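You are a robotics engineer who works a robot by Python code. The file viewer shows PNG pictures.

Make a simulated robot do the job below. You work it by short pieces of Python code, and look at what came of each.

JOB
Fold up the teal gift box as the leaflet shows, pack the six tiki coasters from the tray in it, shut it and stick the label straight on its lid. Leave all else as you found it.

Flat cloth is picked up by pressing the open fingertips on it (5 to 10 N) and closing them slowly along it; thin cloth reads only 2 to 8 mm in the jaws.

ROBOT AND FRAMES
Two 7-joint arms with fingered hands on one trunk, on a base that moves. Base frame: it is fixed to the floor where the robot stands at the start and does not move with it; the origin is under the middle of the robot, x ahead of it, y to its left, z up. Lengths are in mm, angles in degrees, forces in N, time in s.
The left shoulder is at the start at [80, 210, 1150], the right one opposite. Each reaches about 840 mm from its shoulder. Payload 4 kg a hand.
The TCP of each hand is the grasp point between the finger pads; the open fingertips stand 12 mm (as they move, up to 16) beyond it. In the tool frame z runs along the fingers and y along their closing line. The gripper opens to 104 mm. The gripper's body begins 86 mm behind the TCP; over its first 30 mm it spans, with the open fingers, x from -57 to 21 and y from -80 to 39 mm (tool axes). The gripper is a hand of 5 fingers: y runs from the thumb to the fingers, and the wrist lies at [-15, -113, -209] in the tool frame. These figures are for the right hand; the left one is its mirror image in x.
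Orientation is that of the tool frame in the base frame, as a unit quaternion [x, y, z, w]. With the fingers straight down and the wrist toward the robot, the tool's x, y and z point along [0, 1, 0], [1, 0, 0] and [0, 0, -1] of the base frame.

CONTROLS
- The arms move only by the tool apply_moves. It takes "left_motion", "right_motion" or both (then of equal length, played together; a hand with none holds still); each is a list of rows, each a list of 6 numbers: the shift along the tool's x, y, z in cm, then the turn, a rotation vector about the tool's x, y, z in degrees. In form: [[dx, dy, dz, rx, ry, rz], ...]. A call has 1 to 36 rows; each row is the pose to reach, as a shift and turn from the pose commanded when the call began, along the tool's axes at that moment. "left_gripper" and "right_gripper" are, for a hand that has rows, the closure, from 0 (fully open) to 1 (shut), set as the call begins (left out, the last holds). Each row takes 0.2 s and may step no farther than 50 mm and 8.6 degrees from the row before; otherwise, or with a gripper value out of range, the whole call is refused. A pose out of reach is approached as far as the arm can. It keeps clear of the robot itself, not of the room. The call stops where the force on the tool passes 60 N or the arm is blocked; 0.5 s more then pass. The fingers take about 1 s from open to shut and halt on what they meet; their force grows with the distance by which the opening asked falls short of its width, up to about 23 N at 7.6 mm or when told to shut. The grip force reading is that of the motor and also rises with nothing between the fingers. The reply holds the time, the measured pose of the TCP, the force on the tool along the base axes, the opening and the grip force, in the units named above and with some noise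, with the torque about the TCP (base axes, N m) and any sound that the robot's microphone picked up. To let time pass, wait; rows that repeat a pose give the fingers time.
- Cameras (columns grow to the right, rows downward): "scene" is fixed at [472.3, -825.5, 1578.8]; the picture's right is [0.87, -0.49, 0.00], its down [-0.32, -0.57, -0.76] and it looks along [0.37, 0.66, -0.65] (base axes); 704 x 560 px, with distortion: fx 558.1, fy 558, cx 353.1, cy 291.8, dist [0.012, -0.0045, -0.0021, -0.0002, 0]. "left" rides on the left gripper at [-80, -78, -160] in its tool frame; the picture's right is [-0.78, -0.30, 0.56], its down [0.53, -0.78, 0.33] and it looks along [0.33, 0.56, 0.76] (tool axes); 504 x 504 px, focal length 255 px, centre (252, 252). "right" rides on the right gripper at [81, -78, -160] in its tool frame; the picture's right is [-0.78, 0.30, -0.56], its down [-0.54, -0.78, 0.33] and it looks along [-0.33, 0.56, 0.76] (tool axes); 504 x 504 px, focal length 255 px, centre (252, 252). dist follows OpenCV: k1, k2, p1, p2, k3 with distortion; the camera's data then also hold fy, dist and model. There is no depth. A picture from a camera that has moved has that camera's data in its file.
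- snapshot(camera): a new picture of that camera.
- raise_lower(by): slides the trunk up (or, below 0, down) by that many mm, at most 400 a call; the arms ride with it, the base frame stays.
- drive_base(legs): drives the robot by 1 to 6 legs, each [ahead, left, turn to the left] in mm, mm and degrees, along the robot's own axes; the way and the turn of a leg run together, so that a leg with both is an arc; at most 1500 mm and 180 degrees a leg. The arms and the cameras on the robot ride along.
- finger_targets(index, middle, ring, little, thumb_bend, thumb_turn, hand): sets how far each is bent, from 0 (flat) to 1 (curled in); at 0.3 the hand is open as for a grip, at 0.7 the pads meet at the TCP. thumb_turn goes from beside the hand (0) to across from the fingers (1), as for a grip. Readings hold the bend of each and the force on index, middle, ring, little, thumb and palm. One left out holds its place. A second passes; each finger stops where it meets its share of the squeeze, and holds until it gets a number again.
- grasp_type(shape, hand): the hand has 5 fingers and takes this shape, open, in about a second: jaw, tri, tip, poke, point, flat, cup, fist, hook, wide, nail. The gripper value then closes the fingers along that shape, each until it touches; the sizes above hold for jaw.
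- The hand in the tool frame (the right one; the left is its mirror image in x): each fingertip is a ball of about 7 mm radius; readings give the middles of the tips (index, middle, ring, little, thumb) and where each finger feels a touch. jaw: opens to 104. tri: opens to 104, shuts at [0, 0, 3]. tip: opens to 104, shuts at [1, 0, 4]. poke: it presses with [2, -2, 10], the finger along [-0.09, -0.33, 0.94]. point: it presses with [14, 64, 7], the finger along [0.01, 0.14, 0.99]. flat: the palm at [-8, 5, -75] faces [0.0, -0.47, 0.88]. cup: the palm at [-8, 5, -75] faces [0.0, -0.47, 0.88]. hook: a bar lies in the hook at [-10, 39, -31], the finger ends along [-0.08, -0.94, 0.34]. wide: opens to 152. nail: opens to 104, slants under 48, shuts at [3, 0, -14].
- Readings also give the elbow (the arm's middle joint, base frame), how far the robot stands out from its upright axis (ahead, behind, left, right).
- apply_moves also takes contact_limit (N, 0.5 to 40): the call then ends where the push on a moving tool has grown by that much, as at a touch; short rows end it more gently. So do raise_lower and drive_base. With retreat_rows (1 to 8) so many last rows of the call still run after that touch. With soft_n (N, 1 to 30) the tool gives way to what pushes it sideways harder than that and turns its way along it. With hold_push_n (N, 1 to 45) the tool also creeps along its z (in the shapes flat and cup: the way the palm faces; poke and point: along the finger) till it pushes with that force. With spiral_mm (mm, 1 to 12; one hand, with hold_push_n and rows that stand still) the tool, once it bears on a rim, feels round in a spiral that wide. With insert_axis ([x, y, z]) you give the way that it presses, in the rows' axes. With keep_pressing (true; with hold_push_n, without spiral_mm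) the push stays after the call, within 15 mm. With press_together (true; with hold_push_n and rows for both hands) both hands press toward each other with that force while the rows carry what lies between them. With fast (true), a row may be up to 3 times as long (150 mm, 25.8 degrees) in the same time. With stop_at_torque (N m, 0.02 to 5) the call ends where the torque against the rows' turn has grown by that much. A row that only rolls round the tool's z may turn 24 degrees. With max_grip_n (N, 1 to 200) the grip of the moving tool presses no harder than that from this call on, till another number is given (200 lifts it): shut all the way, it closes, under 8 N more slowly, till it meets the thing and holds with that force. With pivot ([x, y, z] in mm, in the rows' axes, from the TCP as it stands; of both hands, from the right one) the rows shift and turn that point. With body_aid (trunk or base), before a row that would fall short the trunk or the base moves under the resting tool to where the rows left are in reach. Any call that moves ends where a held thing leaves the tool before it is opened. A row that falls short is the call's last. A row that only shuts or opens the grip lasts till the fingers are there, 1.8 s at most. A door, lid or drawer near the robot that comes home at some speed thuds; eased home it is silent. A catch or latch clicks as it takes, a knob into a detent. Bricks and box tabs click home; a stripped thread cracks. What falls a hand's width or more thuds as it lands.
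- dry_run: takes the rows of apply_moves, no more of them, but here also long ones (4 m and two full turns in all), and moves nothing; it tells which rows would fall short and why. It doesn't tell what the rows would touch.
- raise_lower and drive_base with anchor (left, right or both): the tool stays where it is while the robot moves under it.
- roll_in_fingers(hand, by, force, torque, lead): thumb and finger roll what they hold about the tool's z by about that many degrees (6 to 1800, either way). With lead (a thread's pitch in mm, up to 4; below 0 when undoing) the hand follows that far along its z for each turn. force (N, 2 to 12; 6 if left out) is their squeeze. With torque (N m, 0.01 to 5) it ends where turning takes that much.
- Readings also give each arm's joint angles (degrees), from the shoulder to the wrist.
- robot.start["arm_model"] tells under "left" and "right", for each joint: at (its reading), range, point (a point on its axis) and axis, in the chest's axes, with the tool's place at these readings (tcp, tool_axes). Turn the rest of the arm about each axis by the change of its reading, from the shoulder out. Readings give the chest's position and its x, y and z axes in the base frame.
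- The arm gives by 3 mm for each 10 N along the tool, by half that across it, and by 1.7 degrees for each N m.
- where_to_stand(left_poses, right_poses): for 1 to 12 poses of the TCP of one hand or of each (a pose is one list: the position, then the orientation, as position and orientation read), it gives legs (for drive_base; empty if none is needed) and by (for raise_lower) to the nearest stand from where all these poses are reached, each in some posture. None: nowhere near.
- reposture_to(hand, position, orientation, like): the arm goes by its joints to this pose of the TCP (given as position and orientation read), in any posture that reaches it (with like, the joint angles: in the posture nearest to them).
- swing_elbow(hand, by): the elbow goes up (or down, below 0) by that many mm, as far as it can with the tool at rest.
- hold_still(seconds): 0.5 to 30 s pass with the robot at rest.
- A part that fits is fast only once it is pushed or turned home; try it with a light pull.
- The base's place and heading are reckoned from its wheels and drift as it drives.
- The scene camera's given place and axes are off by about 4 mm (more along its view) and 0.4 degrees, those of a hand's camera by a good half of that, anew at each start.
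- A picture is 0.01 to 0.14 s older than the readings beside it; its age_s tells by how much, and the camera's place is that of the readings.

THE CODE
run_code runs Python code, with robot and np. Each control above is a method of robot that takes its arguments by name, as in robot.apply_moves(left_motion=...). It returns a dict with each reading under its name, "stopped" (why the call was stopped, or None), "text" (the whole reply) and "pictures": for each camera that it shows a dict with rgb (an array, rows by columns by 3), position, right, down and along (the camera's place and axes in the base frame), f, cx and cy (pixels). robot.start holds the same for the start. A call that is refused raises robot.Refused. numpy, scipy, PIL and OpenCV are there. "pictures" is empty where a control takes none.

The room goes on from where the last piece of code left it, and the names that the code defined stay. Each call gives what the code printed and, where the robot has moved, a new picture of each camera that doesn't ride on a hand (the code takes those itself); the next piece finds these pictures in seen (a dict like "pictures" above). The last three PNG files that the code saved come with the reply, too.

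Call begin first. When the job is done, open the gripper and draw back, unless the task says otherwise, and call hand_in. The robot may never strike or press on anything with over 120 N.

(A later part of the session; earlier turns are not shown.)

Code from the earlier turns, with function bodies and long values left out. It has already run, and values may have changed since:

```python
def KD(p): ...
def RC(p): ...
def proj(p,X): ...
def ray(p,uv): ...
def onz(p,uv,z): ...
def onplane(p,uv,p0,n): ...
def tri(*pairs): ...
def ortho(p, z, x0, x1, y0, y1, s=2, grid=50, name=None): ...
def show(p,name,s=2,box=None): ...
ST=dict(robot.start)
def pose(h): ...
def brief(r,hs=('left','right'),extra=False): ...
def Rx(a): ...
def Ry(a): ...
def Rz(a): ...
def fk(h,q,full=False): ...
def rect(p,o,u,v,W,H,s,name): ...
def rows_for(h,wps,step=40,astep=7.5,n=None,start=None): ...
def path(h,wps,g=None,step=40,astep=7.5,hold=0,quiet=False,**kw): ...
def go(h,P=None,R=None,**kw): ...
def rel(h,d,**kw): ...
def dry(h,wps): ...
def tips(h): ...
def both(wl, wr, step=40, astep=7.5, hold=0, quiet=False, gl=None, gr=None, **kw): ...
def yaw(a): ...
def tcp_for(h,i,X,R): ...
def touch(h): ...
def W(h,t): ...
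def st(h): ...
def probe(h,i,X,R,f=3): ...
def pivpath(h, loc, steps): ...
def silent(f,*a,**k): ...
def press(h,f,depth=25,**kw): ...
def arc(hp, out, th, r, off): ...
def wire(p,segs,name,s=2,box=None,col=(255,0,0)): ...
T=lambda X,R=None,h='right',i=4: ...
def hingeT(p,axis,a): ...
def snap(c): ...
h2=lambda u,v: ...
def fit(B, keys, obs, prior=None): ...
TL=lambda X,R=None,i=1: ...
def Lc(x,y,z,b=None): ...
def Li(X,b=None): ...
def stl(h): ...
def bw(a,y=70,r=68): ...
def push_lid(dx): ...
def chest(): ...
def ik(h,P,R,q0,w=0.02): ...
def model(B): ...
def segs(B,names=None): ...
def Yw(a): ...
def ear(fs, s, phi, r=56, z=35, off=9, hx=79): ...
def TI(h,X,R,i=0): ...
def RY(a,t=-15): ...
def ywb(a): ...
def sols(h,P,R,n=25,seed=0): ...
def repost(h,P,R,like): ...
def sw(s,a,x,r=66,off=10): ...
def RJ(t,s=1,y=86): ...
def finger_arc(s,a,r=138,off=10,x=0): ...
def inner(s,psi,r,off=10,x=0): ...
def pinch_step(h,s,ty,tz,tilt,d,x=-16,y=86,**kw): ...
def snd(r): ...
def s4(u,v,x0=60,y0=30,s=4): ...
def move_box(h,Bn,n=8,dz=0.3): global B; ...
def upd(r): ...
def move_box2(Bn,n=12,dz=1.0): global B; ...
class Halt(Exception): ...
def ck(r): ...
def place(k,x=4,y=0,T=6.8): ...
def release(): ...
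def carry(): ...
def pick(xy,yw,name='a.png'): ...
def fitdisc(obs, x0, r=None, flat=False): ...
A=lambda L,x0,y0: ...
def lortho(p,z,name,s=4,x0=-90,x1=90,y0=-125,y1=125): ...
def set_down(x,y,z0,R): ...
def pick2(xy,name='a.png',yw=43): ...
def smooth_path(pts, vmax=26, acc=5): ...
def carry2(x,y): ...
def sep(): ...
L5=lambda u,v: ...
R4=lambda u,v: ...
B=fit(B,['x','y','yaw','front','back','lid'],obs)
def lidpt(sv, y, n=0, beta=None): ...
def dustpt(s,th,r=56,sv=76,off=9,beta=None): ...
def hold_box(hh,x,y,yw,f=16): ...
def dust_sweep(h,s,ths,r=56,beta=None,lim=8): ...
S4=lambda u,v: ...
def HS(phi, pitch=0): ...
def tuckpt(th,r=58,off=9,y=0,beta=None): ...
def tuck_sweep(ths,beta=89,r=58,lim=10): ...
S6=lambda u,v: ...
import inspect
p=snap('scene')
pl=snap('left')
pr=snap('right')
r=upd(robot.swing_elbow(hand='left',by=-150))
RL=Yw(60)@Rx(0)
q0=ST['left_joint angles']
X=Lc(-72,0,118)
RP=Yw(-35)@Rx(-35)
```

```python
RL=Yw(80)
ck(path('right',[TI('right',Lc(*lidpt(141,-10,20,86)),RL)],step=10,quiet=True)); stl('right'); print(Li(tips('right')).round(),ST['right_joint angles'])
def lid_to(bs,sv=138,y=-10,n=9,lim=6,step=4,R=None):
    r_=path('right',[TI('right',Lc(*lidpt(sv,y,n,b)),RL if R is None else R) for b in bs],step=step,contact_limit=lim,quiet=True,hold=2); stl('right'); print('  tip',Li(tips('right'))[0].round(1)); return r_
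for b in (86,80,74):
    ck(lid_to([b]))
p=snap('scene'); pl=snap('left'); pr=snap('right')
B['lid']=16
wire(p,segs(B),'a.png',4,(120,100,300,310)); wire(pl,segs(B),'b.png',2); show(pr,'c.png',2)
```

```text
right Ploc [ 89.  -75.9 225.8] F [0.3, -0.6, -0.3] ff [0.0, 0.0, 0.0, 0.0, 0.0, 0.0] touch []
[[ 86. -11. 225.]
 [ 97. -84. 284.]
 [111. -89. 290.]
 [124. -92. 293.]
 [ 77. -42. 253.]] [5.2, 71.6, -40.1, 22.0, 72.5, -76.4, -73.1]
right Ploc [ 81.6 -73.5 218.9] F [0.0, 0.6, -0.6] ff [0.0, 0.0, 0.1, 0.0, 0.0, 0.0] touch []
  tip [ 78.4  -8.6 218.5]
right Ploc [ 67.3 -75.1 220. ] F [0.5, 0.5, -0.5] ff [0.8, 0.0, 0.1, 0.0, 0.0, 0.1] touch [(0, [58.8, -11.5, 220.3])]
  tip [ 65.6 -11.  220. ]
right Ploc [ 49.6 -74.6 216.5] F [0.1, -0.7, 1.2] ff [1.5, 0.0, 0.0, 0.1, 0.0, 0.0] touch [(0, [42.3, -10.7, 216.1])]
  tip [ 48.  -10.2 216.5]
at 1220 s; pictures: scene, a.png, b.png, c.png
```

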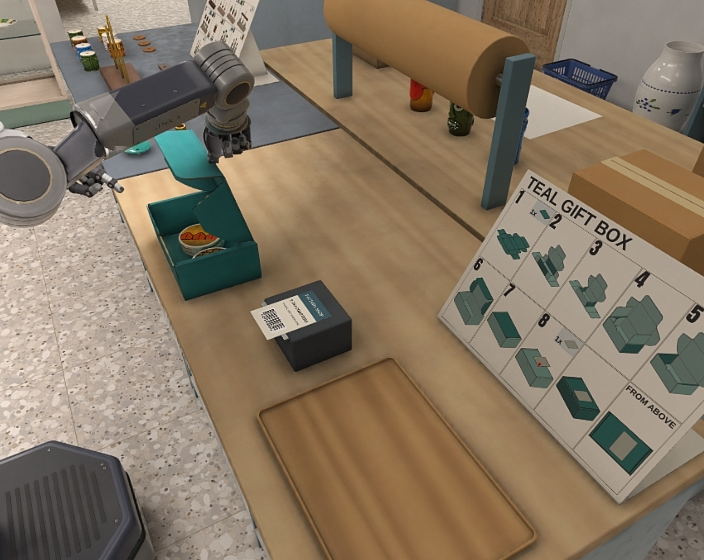

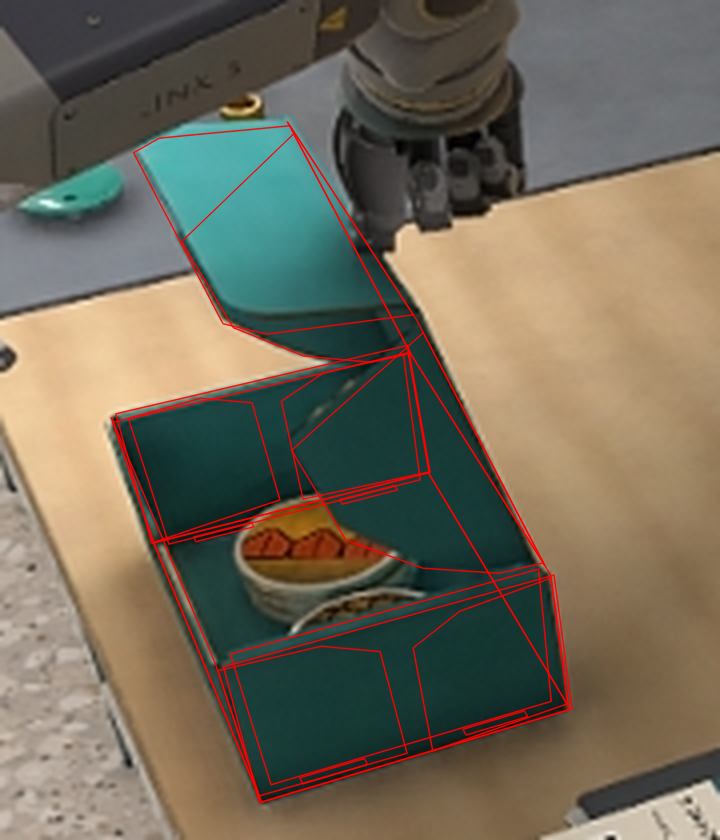

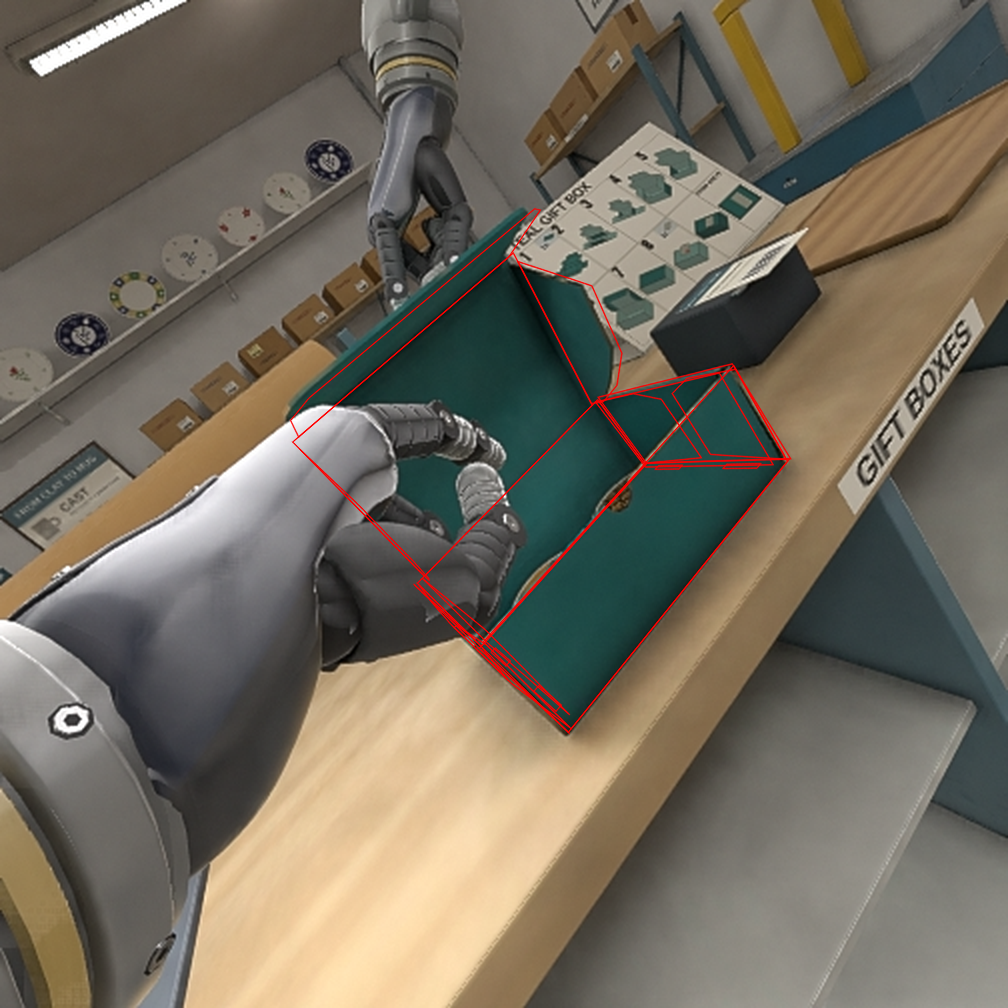

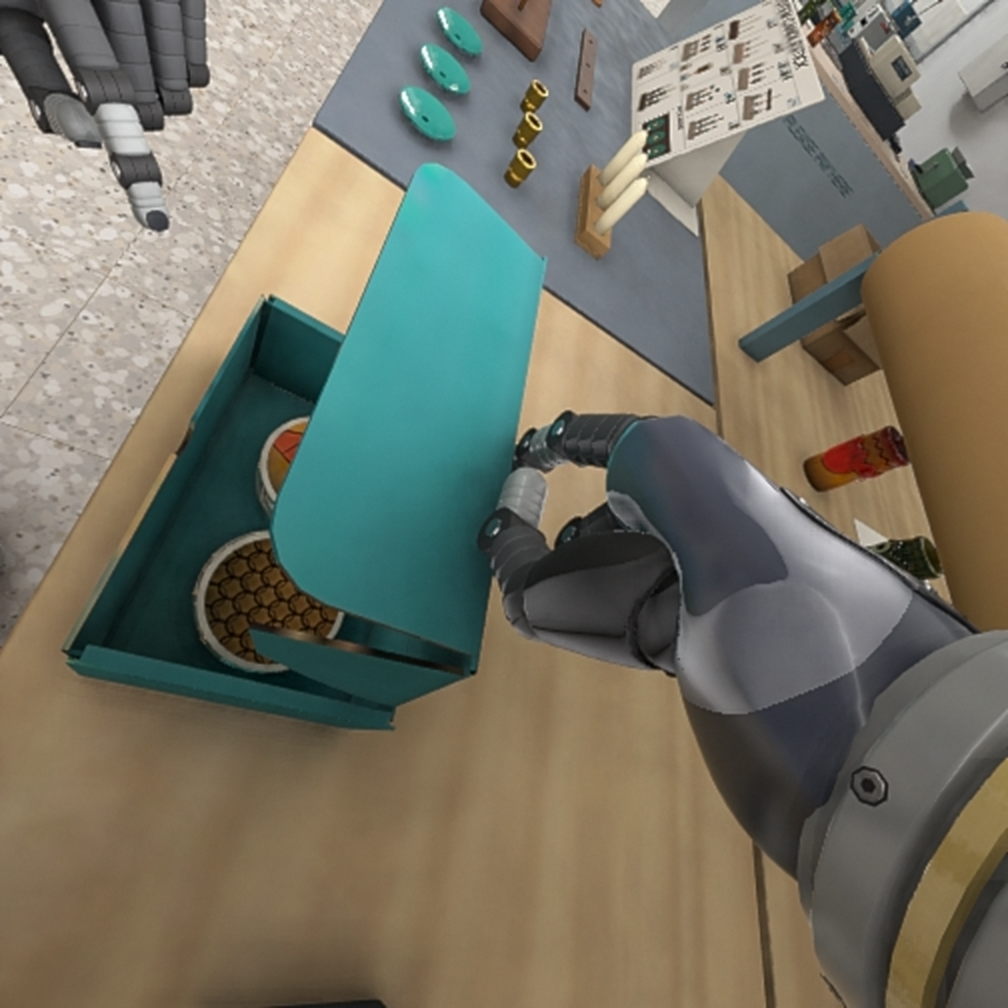

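```python
for b in (69,64,58):
    ck(lid_to([b],sv=136,lim=3))
p=snap('scene'); pl=snap('left'); pr=snap('right')
B['lid']=31
wire(p,segs(B,['base','front','back','lid']),'a.png',4,(120,100,300,310)); show(p,'b.png',6,(135,140,275,300)); show(pr,'c.png',2)
```

```text
right Ploc [ 38.7 -75.5 214. ] F [2.2, 0.5, 0.5] ff [1.7, 0.0, 0.1, 0.0, 0.0, 0.0] touch [(0, [30.8, -11.5, 212.2])]
  tip [ 35.7 -10.9 213.9]
right Ploc [ 29.  -74.5 209.3] F [1.9, -0.1, 1.5] ff [2.0, 0.0, 0.0, 0.0, 0.1, 0.1] touch [(0, [21.3, -10.1, 206.7])]
  tip [ 26.   -9.9 209.3]
right Ploc [ 16.5 -75.1 200.1] F [0.2, 0.7, 1.0] ff [1.7, 0.0, 0.0, 0.1, 0.0, 0.0] touch [(0, [9.6, -8.3, 197.3])]
  tip [ 13.8 -11.3 201.3]
at 1224 s; pictures: scene, a.png, b.png, c.png
```

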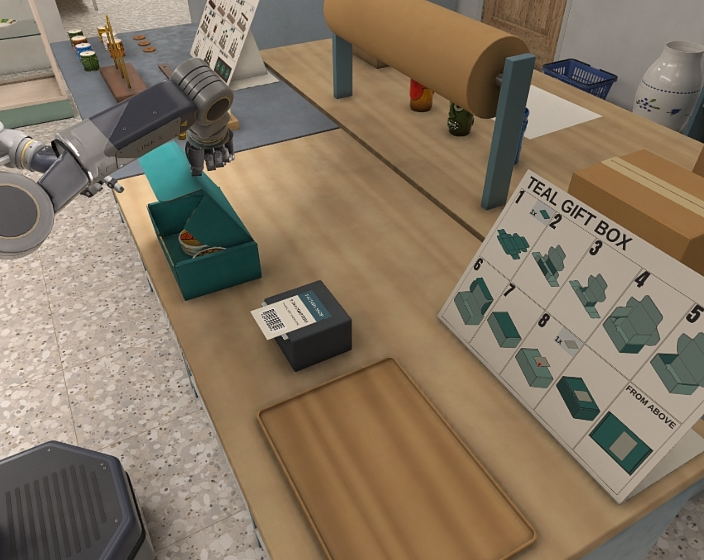

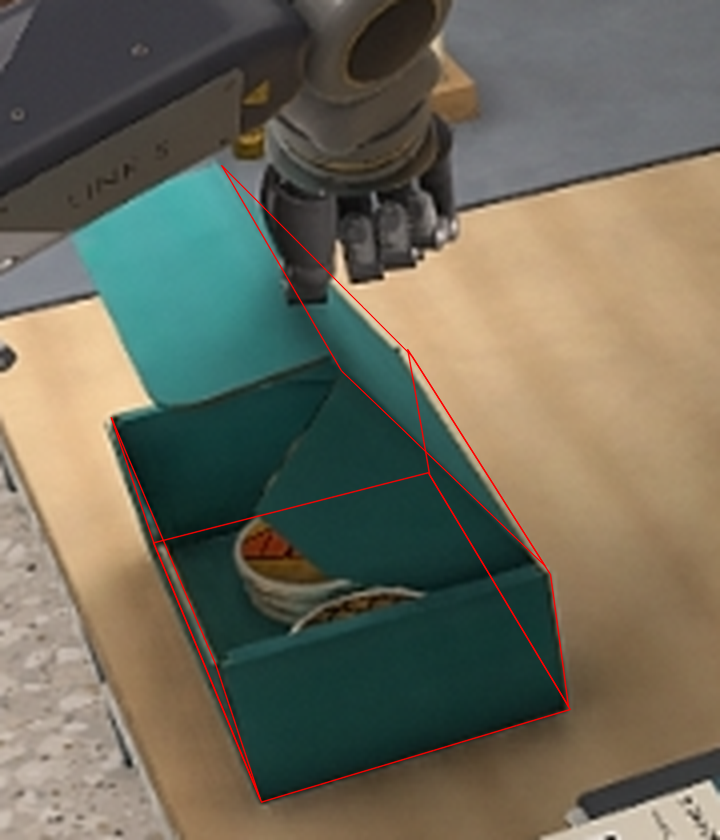

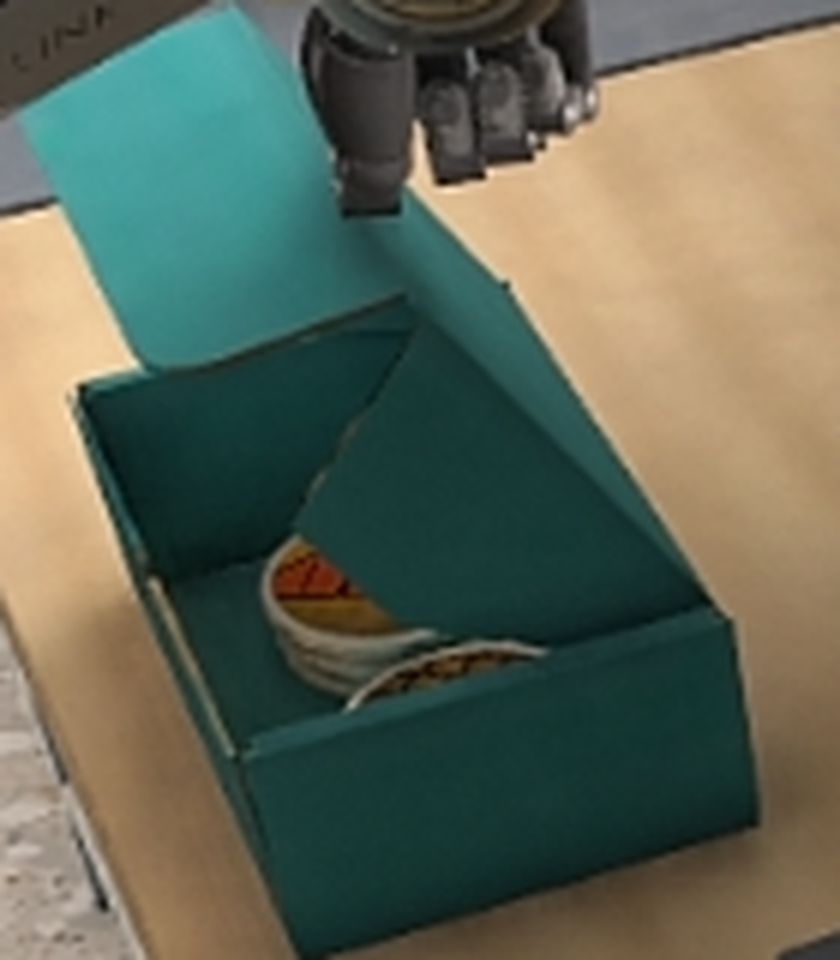

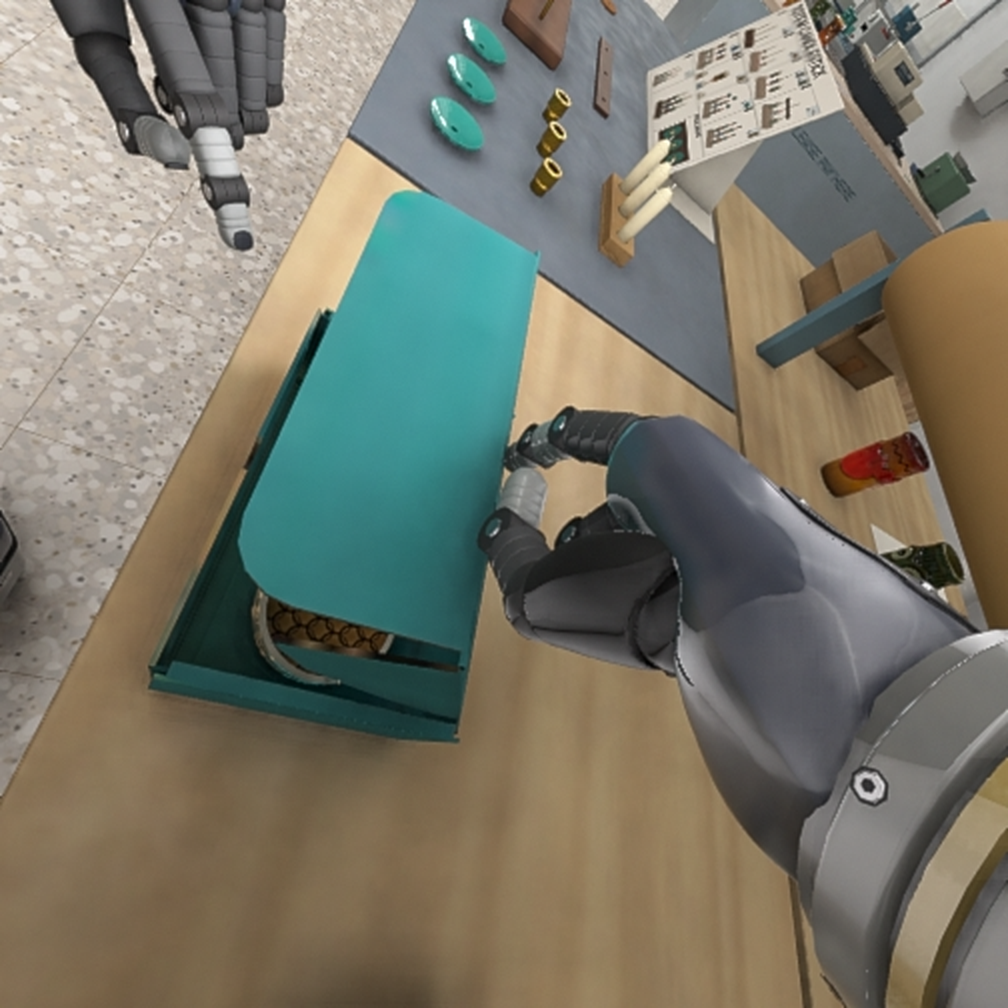

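```python
ck(path('left',[TI('left',Lc(-135,150,175),RP)],step=20,contact_limit=5,quiet=True))
for b in (52,46):
    ck(lid_to([b],sv=134,lim=3))
p=snap('scene'); pl=snap('left'); pr=snap('right')
B['lid']=43
wire(p,segs(B,['base','front','back','lid','tuck']),'a.png',4,(120,100,300,310)); show(pl,'b.png',2); show(pr,'c.png',2)
```

```text
right Ploc [  6.3 -73.2 192.9] F [1.3, -0.8, -0.1] ff [1.2, 0.0, 0.0, 0.1, 0.1, 0.0] touch [(0, [-1.1, -6.5, 188.5])]
  tip [  3.6  -8.5 192.3]
right Ploc [ -5.2 -73.3 186.4] F [1.7, 0.2, -0.1] ff [1.7, 0.1, 0.0, 0.0, 0.0, 0.0] touch [(0, [-12.0, -3.1, 183.2])]
  tip [ -8.7  -9.5 187.7]
at 1231 s; pictures: scene, a.png, b.png, c.png
```

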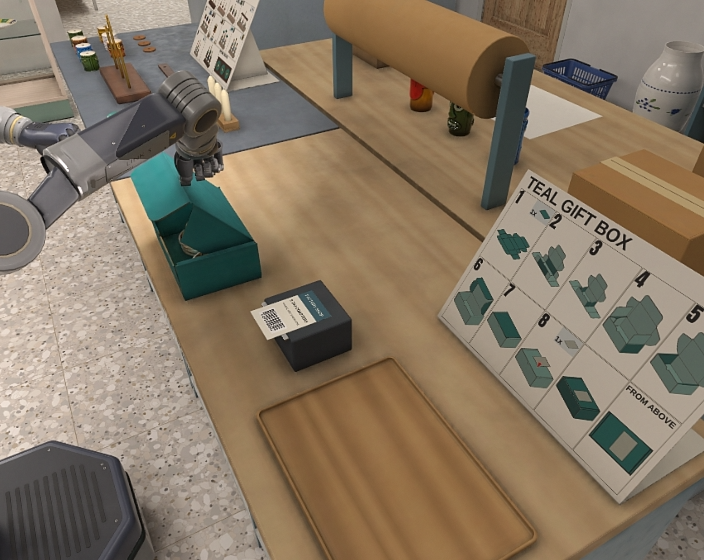

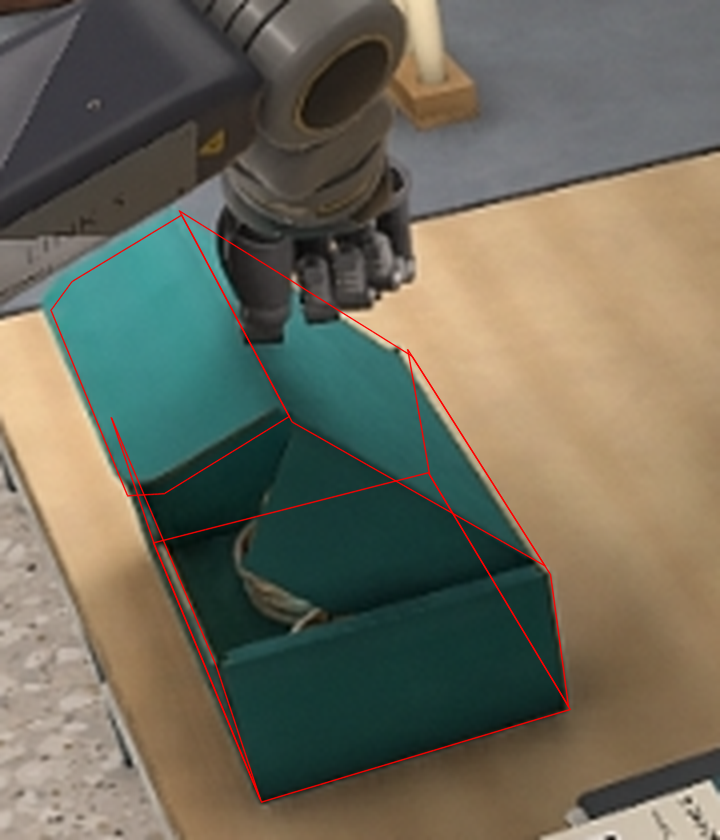

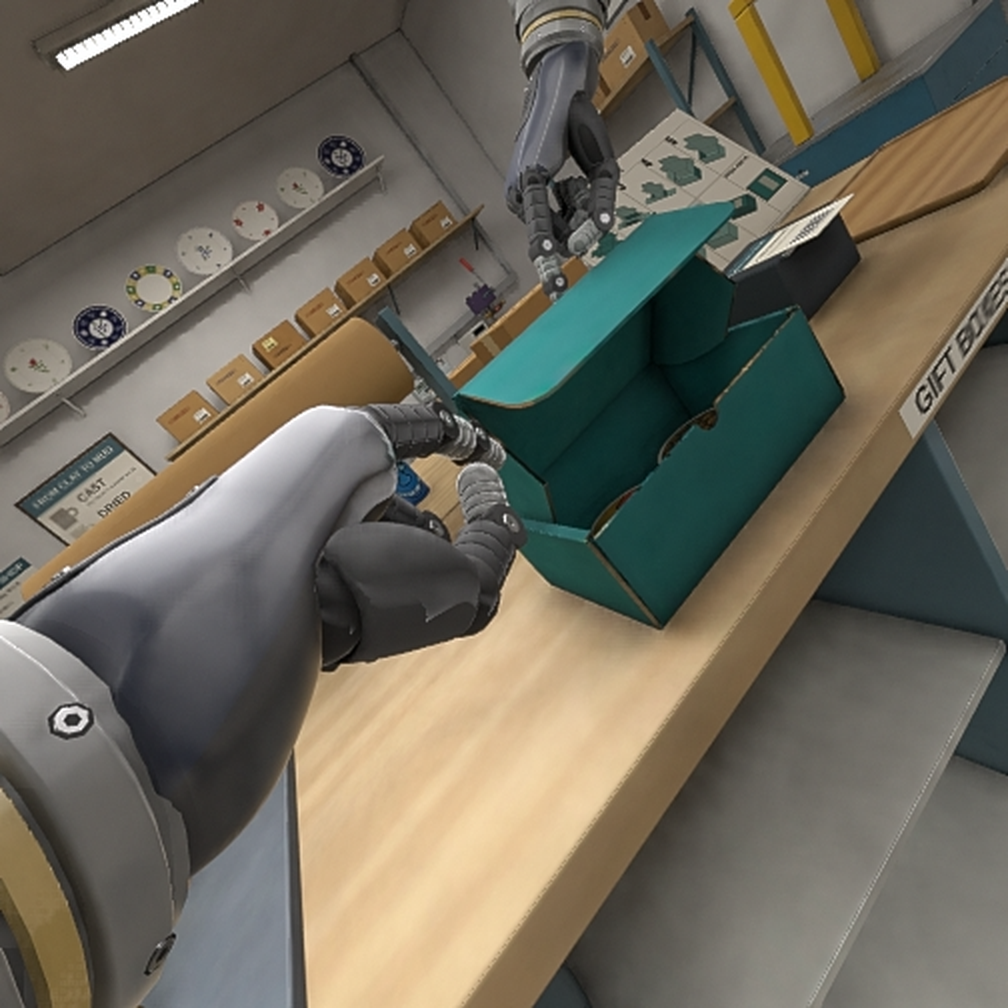

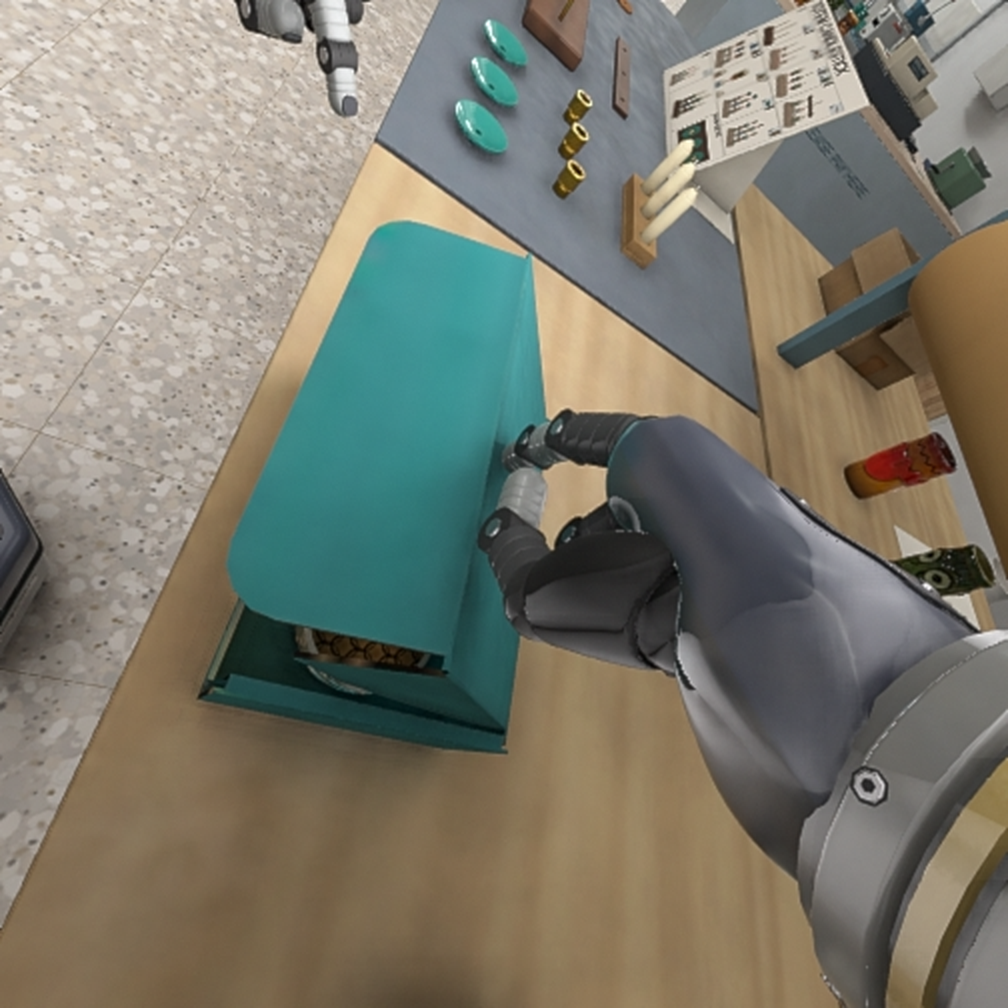

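```python
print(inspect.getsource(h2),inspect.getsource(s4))
M=model(B); print(Li(M['tuck']).round())
show(pl,'a.png',6,(210,170,330,320)); wire(pr,segs(B,['lid','dustR','tuck']),'b.png',5,(90,250,280,390)); wire(p,segs(B,['lid','dustR','tuck']),'c.png',8,(150,180,270,280))
```

```text
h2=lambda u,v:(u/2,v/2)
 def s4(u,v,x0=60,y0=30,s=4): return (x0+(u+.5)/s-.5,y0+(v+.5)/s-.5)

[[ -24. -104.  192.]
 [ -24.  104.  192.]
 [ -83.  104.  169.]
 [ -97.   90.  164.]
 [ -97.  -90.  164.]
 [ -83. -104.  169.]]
at 1231 s; pictures: a.png, b.png, c.png
```

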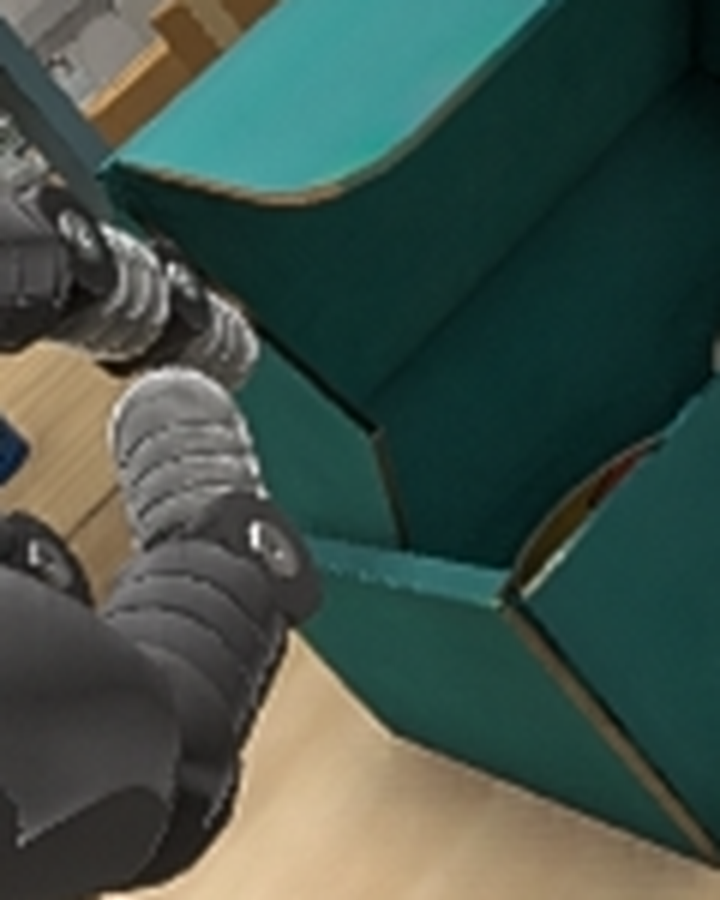

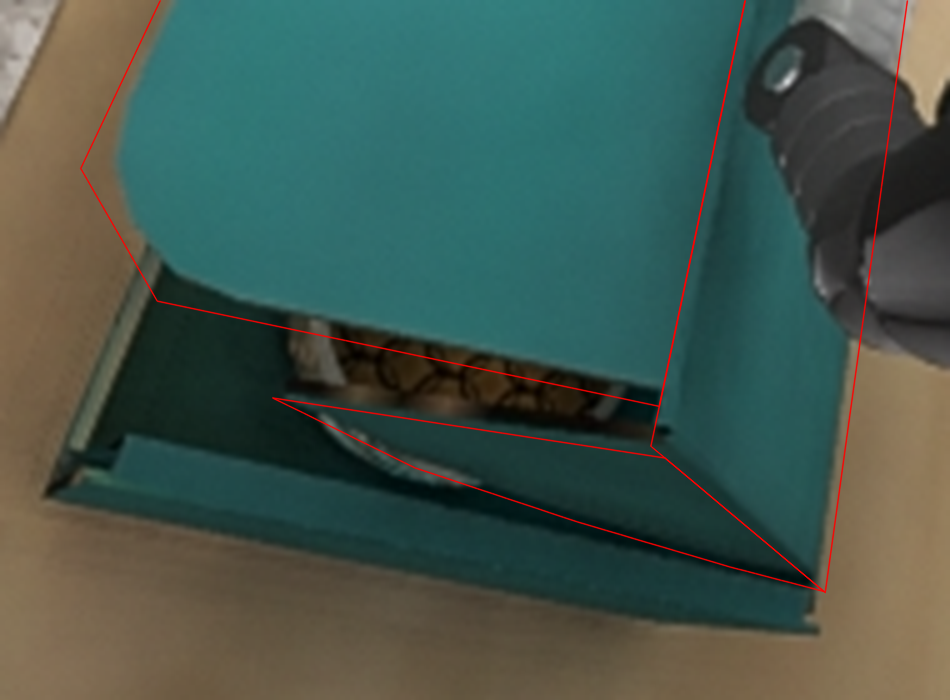

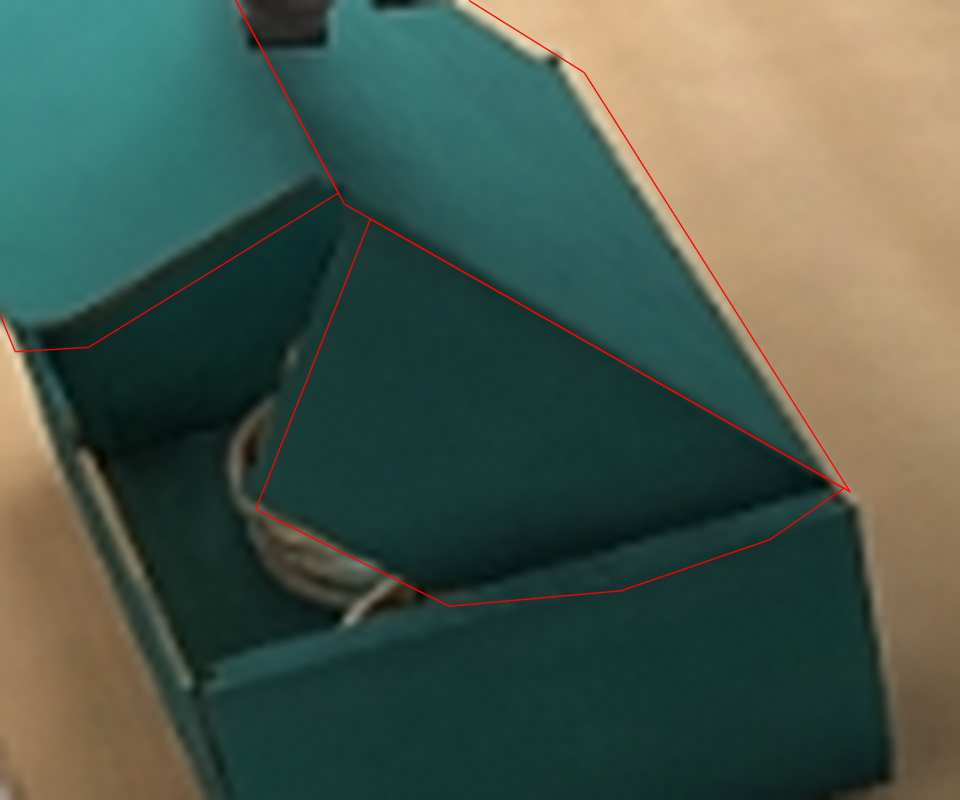

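```python
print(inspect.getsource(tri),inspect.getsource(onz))
show(pl,'a.png',6,(300,90,440,230)); show(pr,'b.png',8,(130,305,250,385))
```

```text
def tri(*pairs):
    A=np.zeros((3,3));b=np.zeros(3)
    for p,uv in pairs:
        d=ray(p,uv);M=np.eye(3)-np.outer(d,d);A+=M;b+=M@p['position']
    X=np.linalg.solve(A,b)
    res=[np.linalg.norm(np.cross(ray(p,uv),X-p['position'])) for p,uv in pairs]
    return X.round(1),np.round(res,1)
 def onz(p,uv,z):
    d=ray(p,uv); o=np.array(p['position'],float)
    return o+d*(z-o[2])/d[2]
at 1231 s; pictures: a.png, b.png
```

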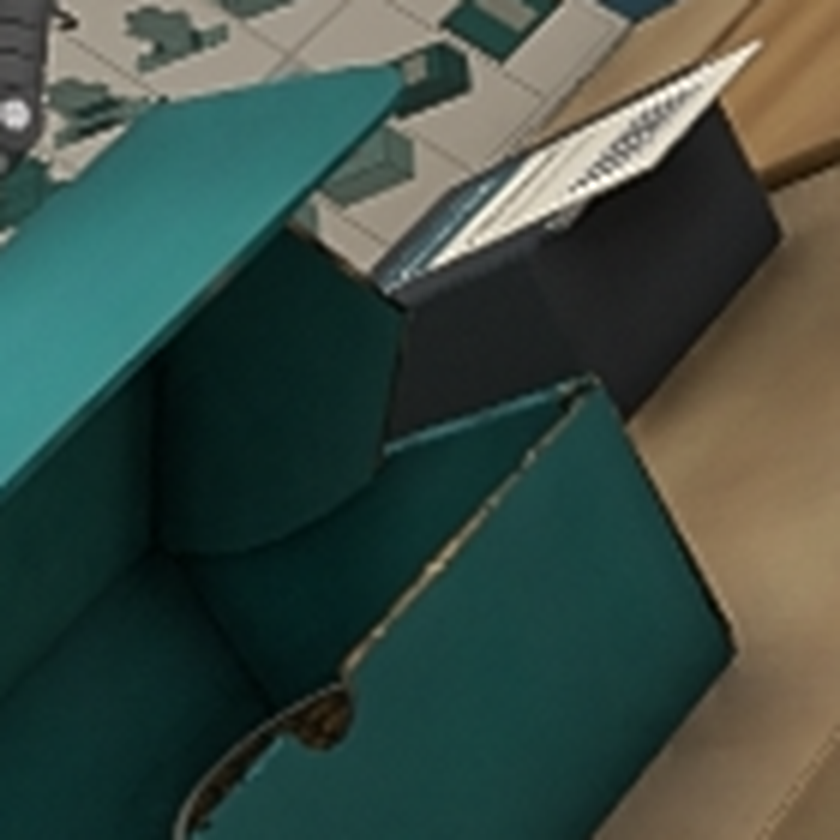

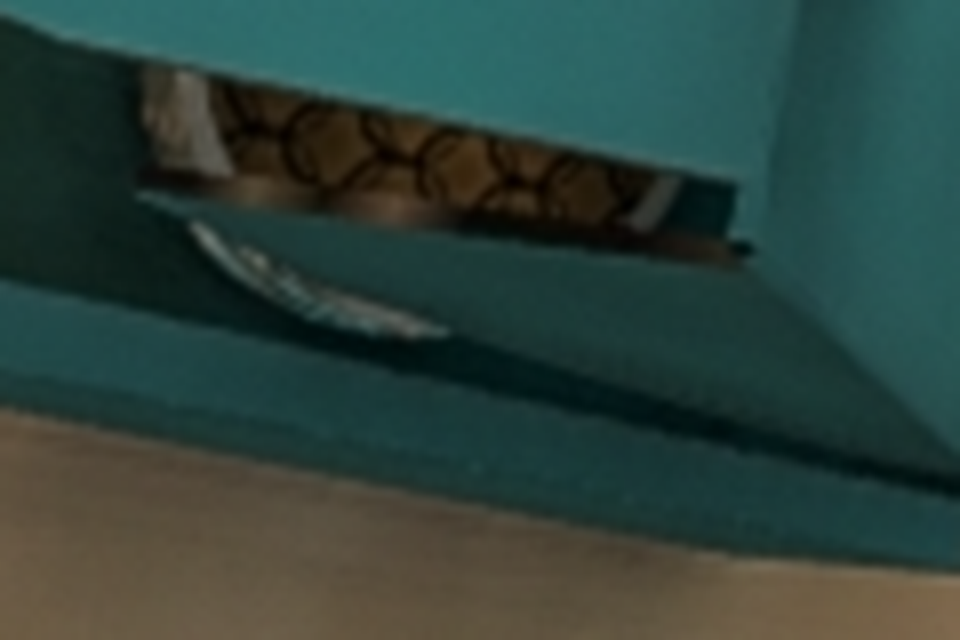

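```python
a=(pl,s4(404,308,300,90,6)); b=(pr,s4(135,180,130,305,8)); c=(p,s4(250,497,150,180,8))
for prs in((a,b),(a,b,c),(b,c)):
    X,res=tri(*prs); print(Li(X).round(1),res)
# wall inner top edge and outer top edge seen from right cam
for uv in((0,280),(500,400),(900,500)): print('inner top',Li(onz(pr,s4(*uv,130,305,8),863+83)).round(1))
for uv in((0,370),(500,492),(900,565)): print('outer top',Li(onz(pr,s4(*uv,130,305,8),863+83)).round(1))
for uv in((190,228),(240,280),(320,320),(400,335)): print('rim bottom',Li(onz(pr,s4(*uv,130,305,8),863+3)).round(1),Li(onz(pr,s4(*uv,130,305,8),863+22)).round(1))
print(Li(pr['position']))
print('front right top corner',Li(tri((pl,s4(597,378,300,90,6)),(pr,s4(48,494,90,250,5)))[0]))
```

```text
[ -56.8 -102.5  121.9] [0.1 0.1]
[ -56.9 -102.8  121.2] [0.8 0.4 1.1]
[ -57.  -102.3  119.9] [0.6 0.6]
inner top [ -60.  -110.3   83. ]
inner top [   1.1 -110.5   83. ]
inner top [  60.9 -111.1   83. ]
outer top [ -56.6 -119.2   83. ]
outer top [   4.  -120.6   83. ]
outer top [  62.5 -119.    83. ]
rim bottom [-25.1 -88.6   3. ] [-29.1 -91.4  22. ]
rim bottom [-15.3 -94.2   3. ] [-19.8 -96.6  22. ]
rim bottom [ -1.4 -97.    3. ] [ -6.7 -99.2  22. ]
rim bottom [ 11.8 -96.3   3. ] [  5.8 -98.6  22. ]
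[ -96.8 -137.4  344.6]
front right top corner [ -78.8 -121.2   81. ]
at 1231 s; pictures: none, as the robot has not moved
```

```python
for b in (41,36):
    ck(lid_to([b],sv=132,lim=3))
print(tuckpt(60,r=48,y=22,beta=36),tuckpt(105,r=48,y=22,beta=36))
ck(path('left',[TI('left',Lc(-135,30,185),RP),TI('left',Lc(*tuckpt(55,r=48,y=22,beta=36)),RP)],step=15,contact_limit=4,quiet=True)); stl('left'); print(Li(tips('left')).round(),ST['left_joint angles'])
p=snap('scene'); pl=snap('left'); pr=snap('right')
B['lid']=53
wire(p,segs(B,['base','front','back','lid','tuck']),'a.png',4,(100,100,300,310)); show(pl,'b.png',2); show(pr,'c.png',2)
```

```text
right Ploc [-12.9 -75.1 174. ] F [0.6, -0.4, 1.4] ff [1.6, 0.0, 0.0, 0.1, 0.0, 0.0] touch [(0, [-20.2, -6.1, 168.1])]
  tip [-15.2 -12.3 173.7]
right Ploc [-21.2 -72.3 165.4] F [1.2, -1.5, 0.8] ff [1.7, 0.1, 0.1, 0.0, 0.1, 0.1] touch [(0, [-27.9, -3.4, 160.5])]
  tip [-23.4  -8.8 166.1]
[-90.86336091  22.         158.8663381 ] [-68.95643457  22.         128.58123892]
left Ploc [-125.1   61.2  127.8] F [-0.4, 0.1, 0.1] ff [0.0, 0.1, 0.0, 0.0, 0.0, 0.0] touch []
[[ -91.   22.  163.]
 [-151.   91.  171.]
 [-147.  107.  173.]
 [-142.  118.  177.]
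 [-127.   42.  166.]] [55.9, -18.8, -39.7, 96.2, 61.6, -52.8, -86.5]
at 1241 s; pictures: scene, a.png, b.png, c.png
```

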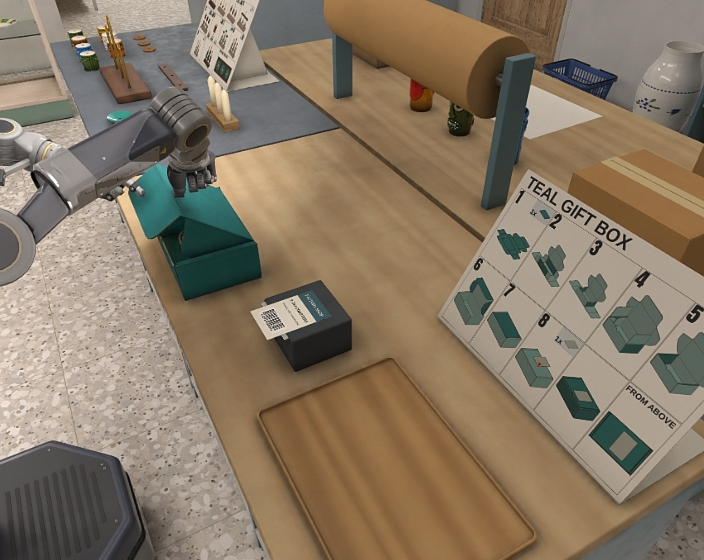

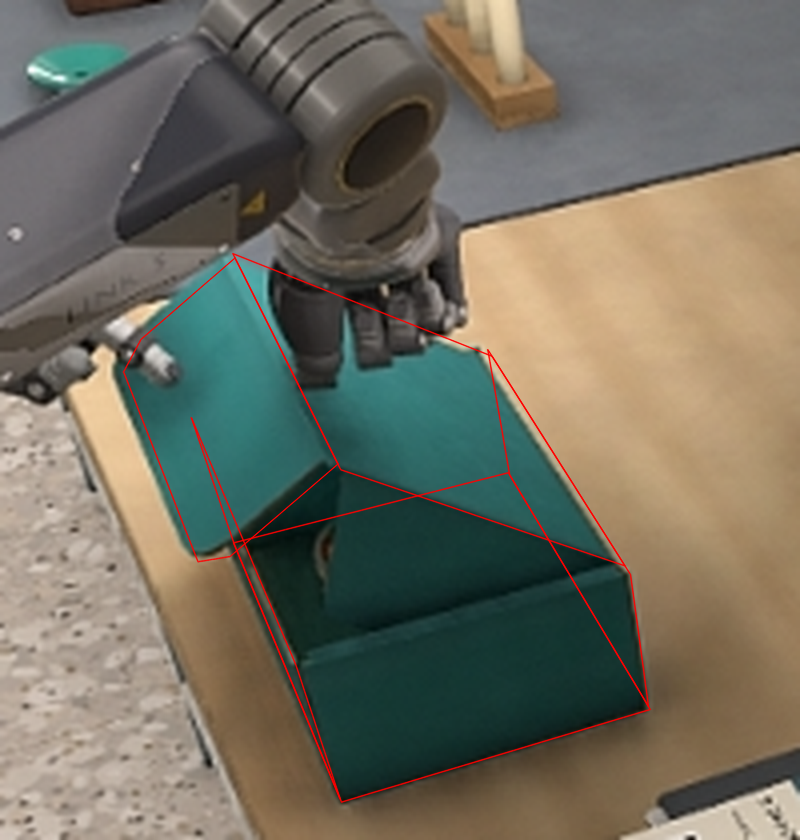

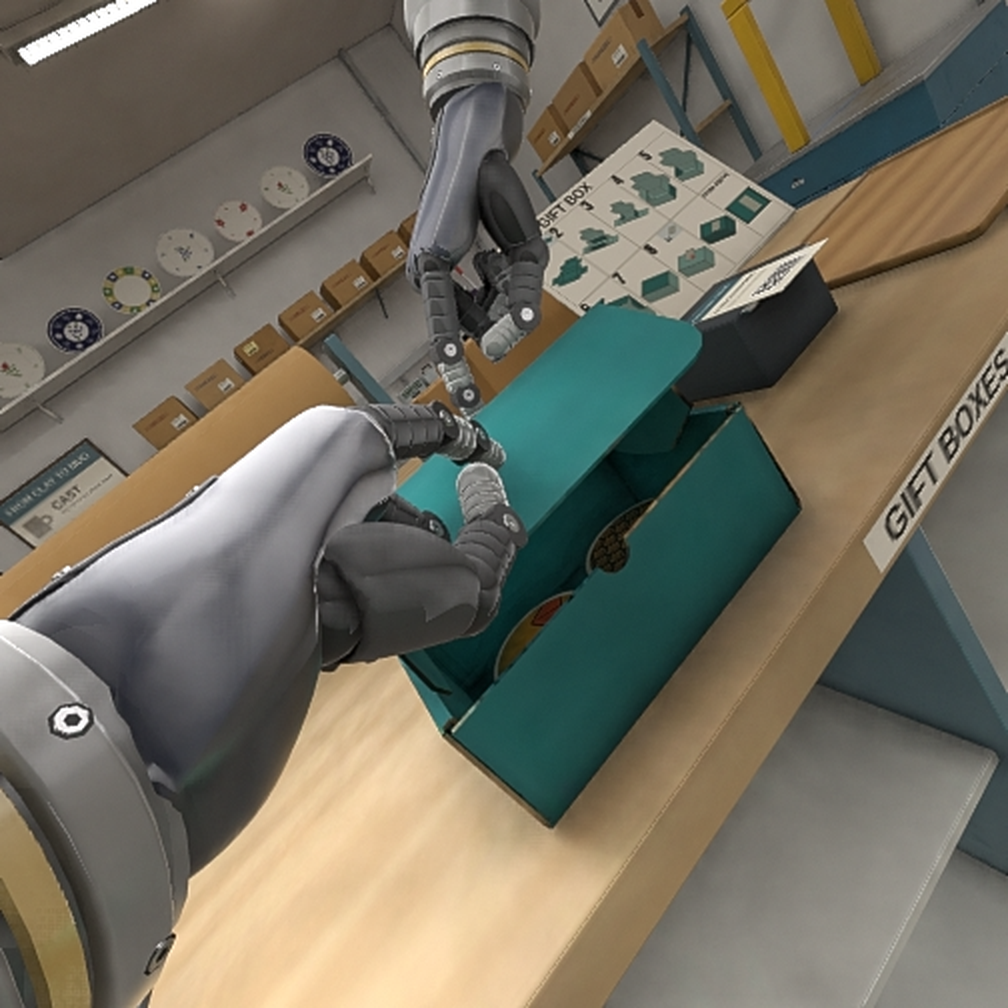

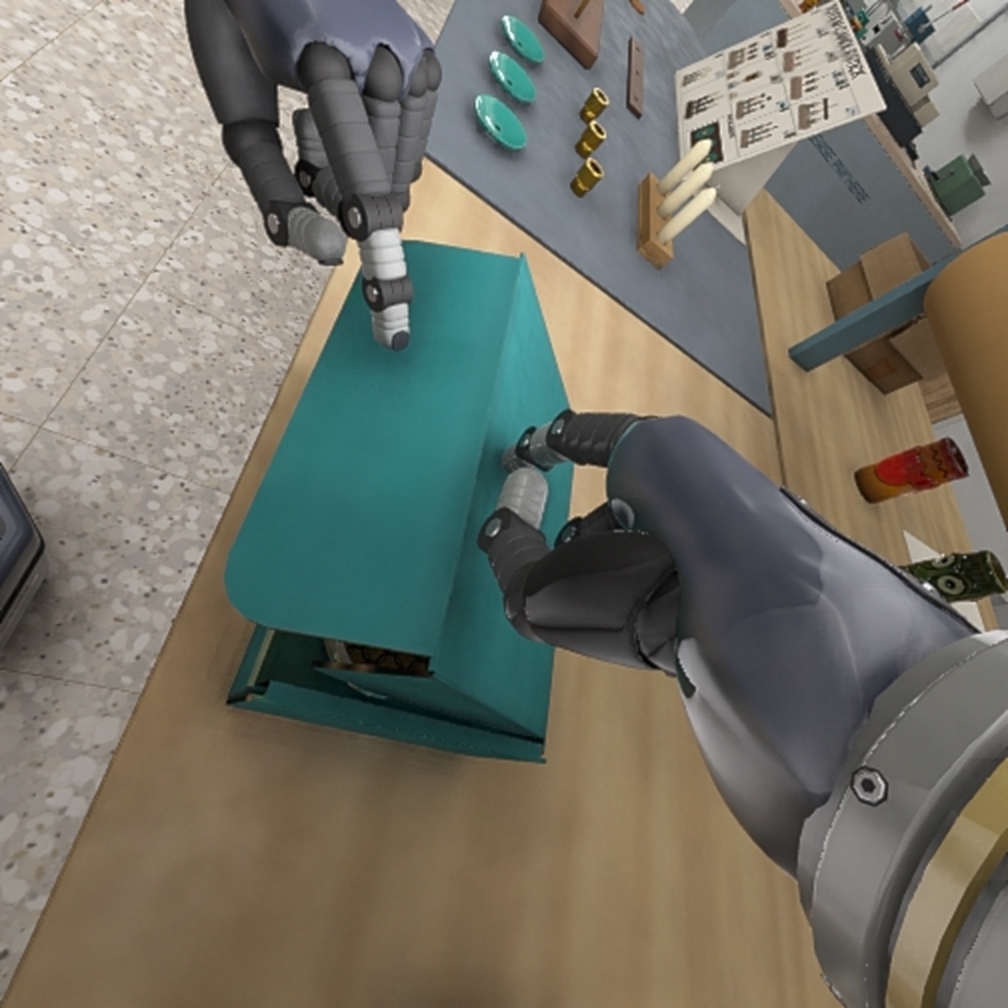

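```python
def tk(ths,beta,r=54,y=22,lim=7):
    r_=path('left',[TI('left',Lc(*tuckpt(th,r=r,y=y,beta=beta)),RP) for th in ths],step=4,contact_limit=lim,quiet=True,hold=2); stl('left'); stl('right'); print('  tip',Li(tips('left'))[0].round(1)); return r_
ck(tk([62,70,80],36))
ck(tk([88,95],36))
ck(tk([100,104],36))
p=snap('scene'); pl=snap('left'); pr=snap('right')
B['lid']=53;B['tuck']=103
wire(p,segs(B,['base','front','back','lid','tuck']),'a.png',4,(100,100,300,310)); wire(pl,segs(B,['front','tuck']),'b.png',2); wire(pr,segs(B,['front','tuck']),'c.png',2)
```

```text
left Ploc [-124.2   62.1  105.8] F [-2.1, 0.0, 0.4] ff [1.8, 0.1, 0.1, 0.0, 0.1, 0.1] touch [(0, [-81.9, 19.5, 140.3])]
right Ploc [-21.5 -72.3 165.6] F [0.7, 1.1, 0.5] ff [0.3, 0.0, 0.0, 0.1, 0.0, 0.1] touch [(0, [-27.7, -6.1, 159.2])]
  tip [-91.   20.8 143.1]
left Ploc [-112.5   63.3   90.8] F [-2.0, -1.3, 2.0] ff [3.1, 0.0, 0.1, 0.0, 0.0, 0.0] touch [(0, [-71.0, 19.1, 127.1])]
right Ploc [-21.7 -72.4 165.7] F [-0.6, 0.4, 0.1] ff [0.1, 0.0, 0.1, 0.0, 0.0, 0.1] touch []
  tip [-79.   22.3 127.1]
left Ploc [-105.2   62.    86.5] F [-1.0, 0.9, 1.6] ff [1.9, 0.1, 0.0, 0.1, 0.1, 0.0] touch [(0, [-61.6, 21.0, 121.9])]
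right Ploc [-21.6 -72.1 165.6] F [0.0, 0.7, -0.8] ff [0.1, 0.0, 0.0, 0.1, 0.0, 0.0] touch []
  tip [-70.6  22.1 122. ]
at 1246 s; pictures: scene, a.png, b.png, c.png
```

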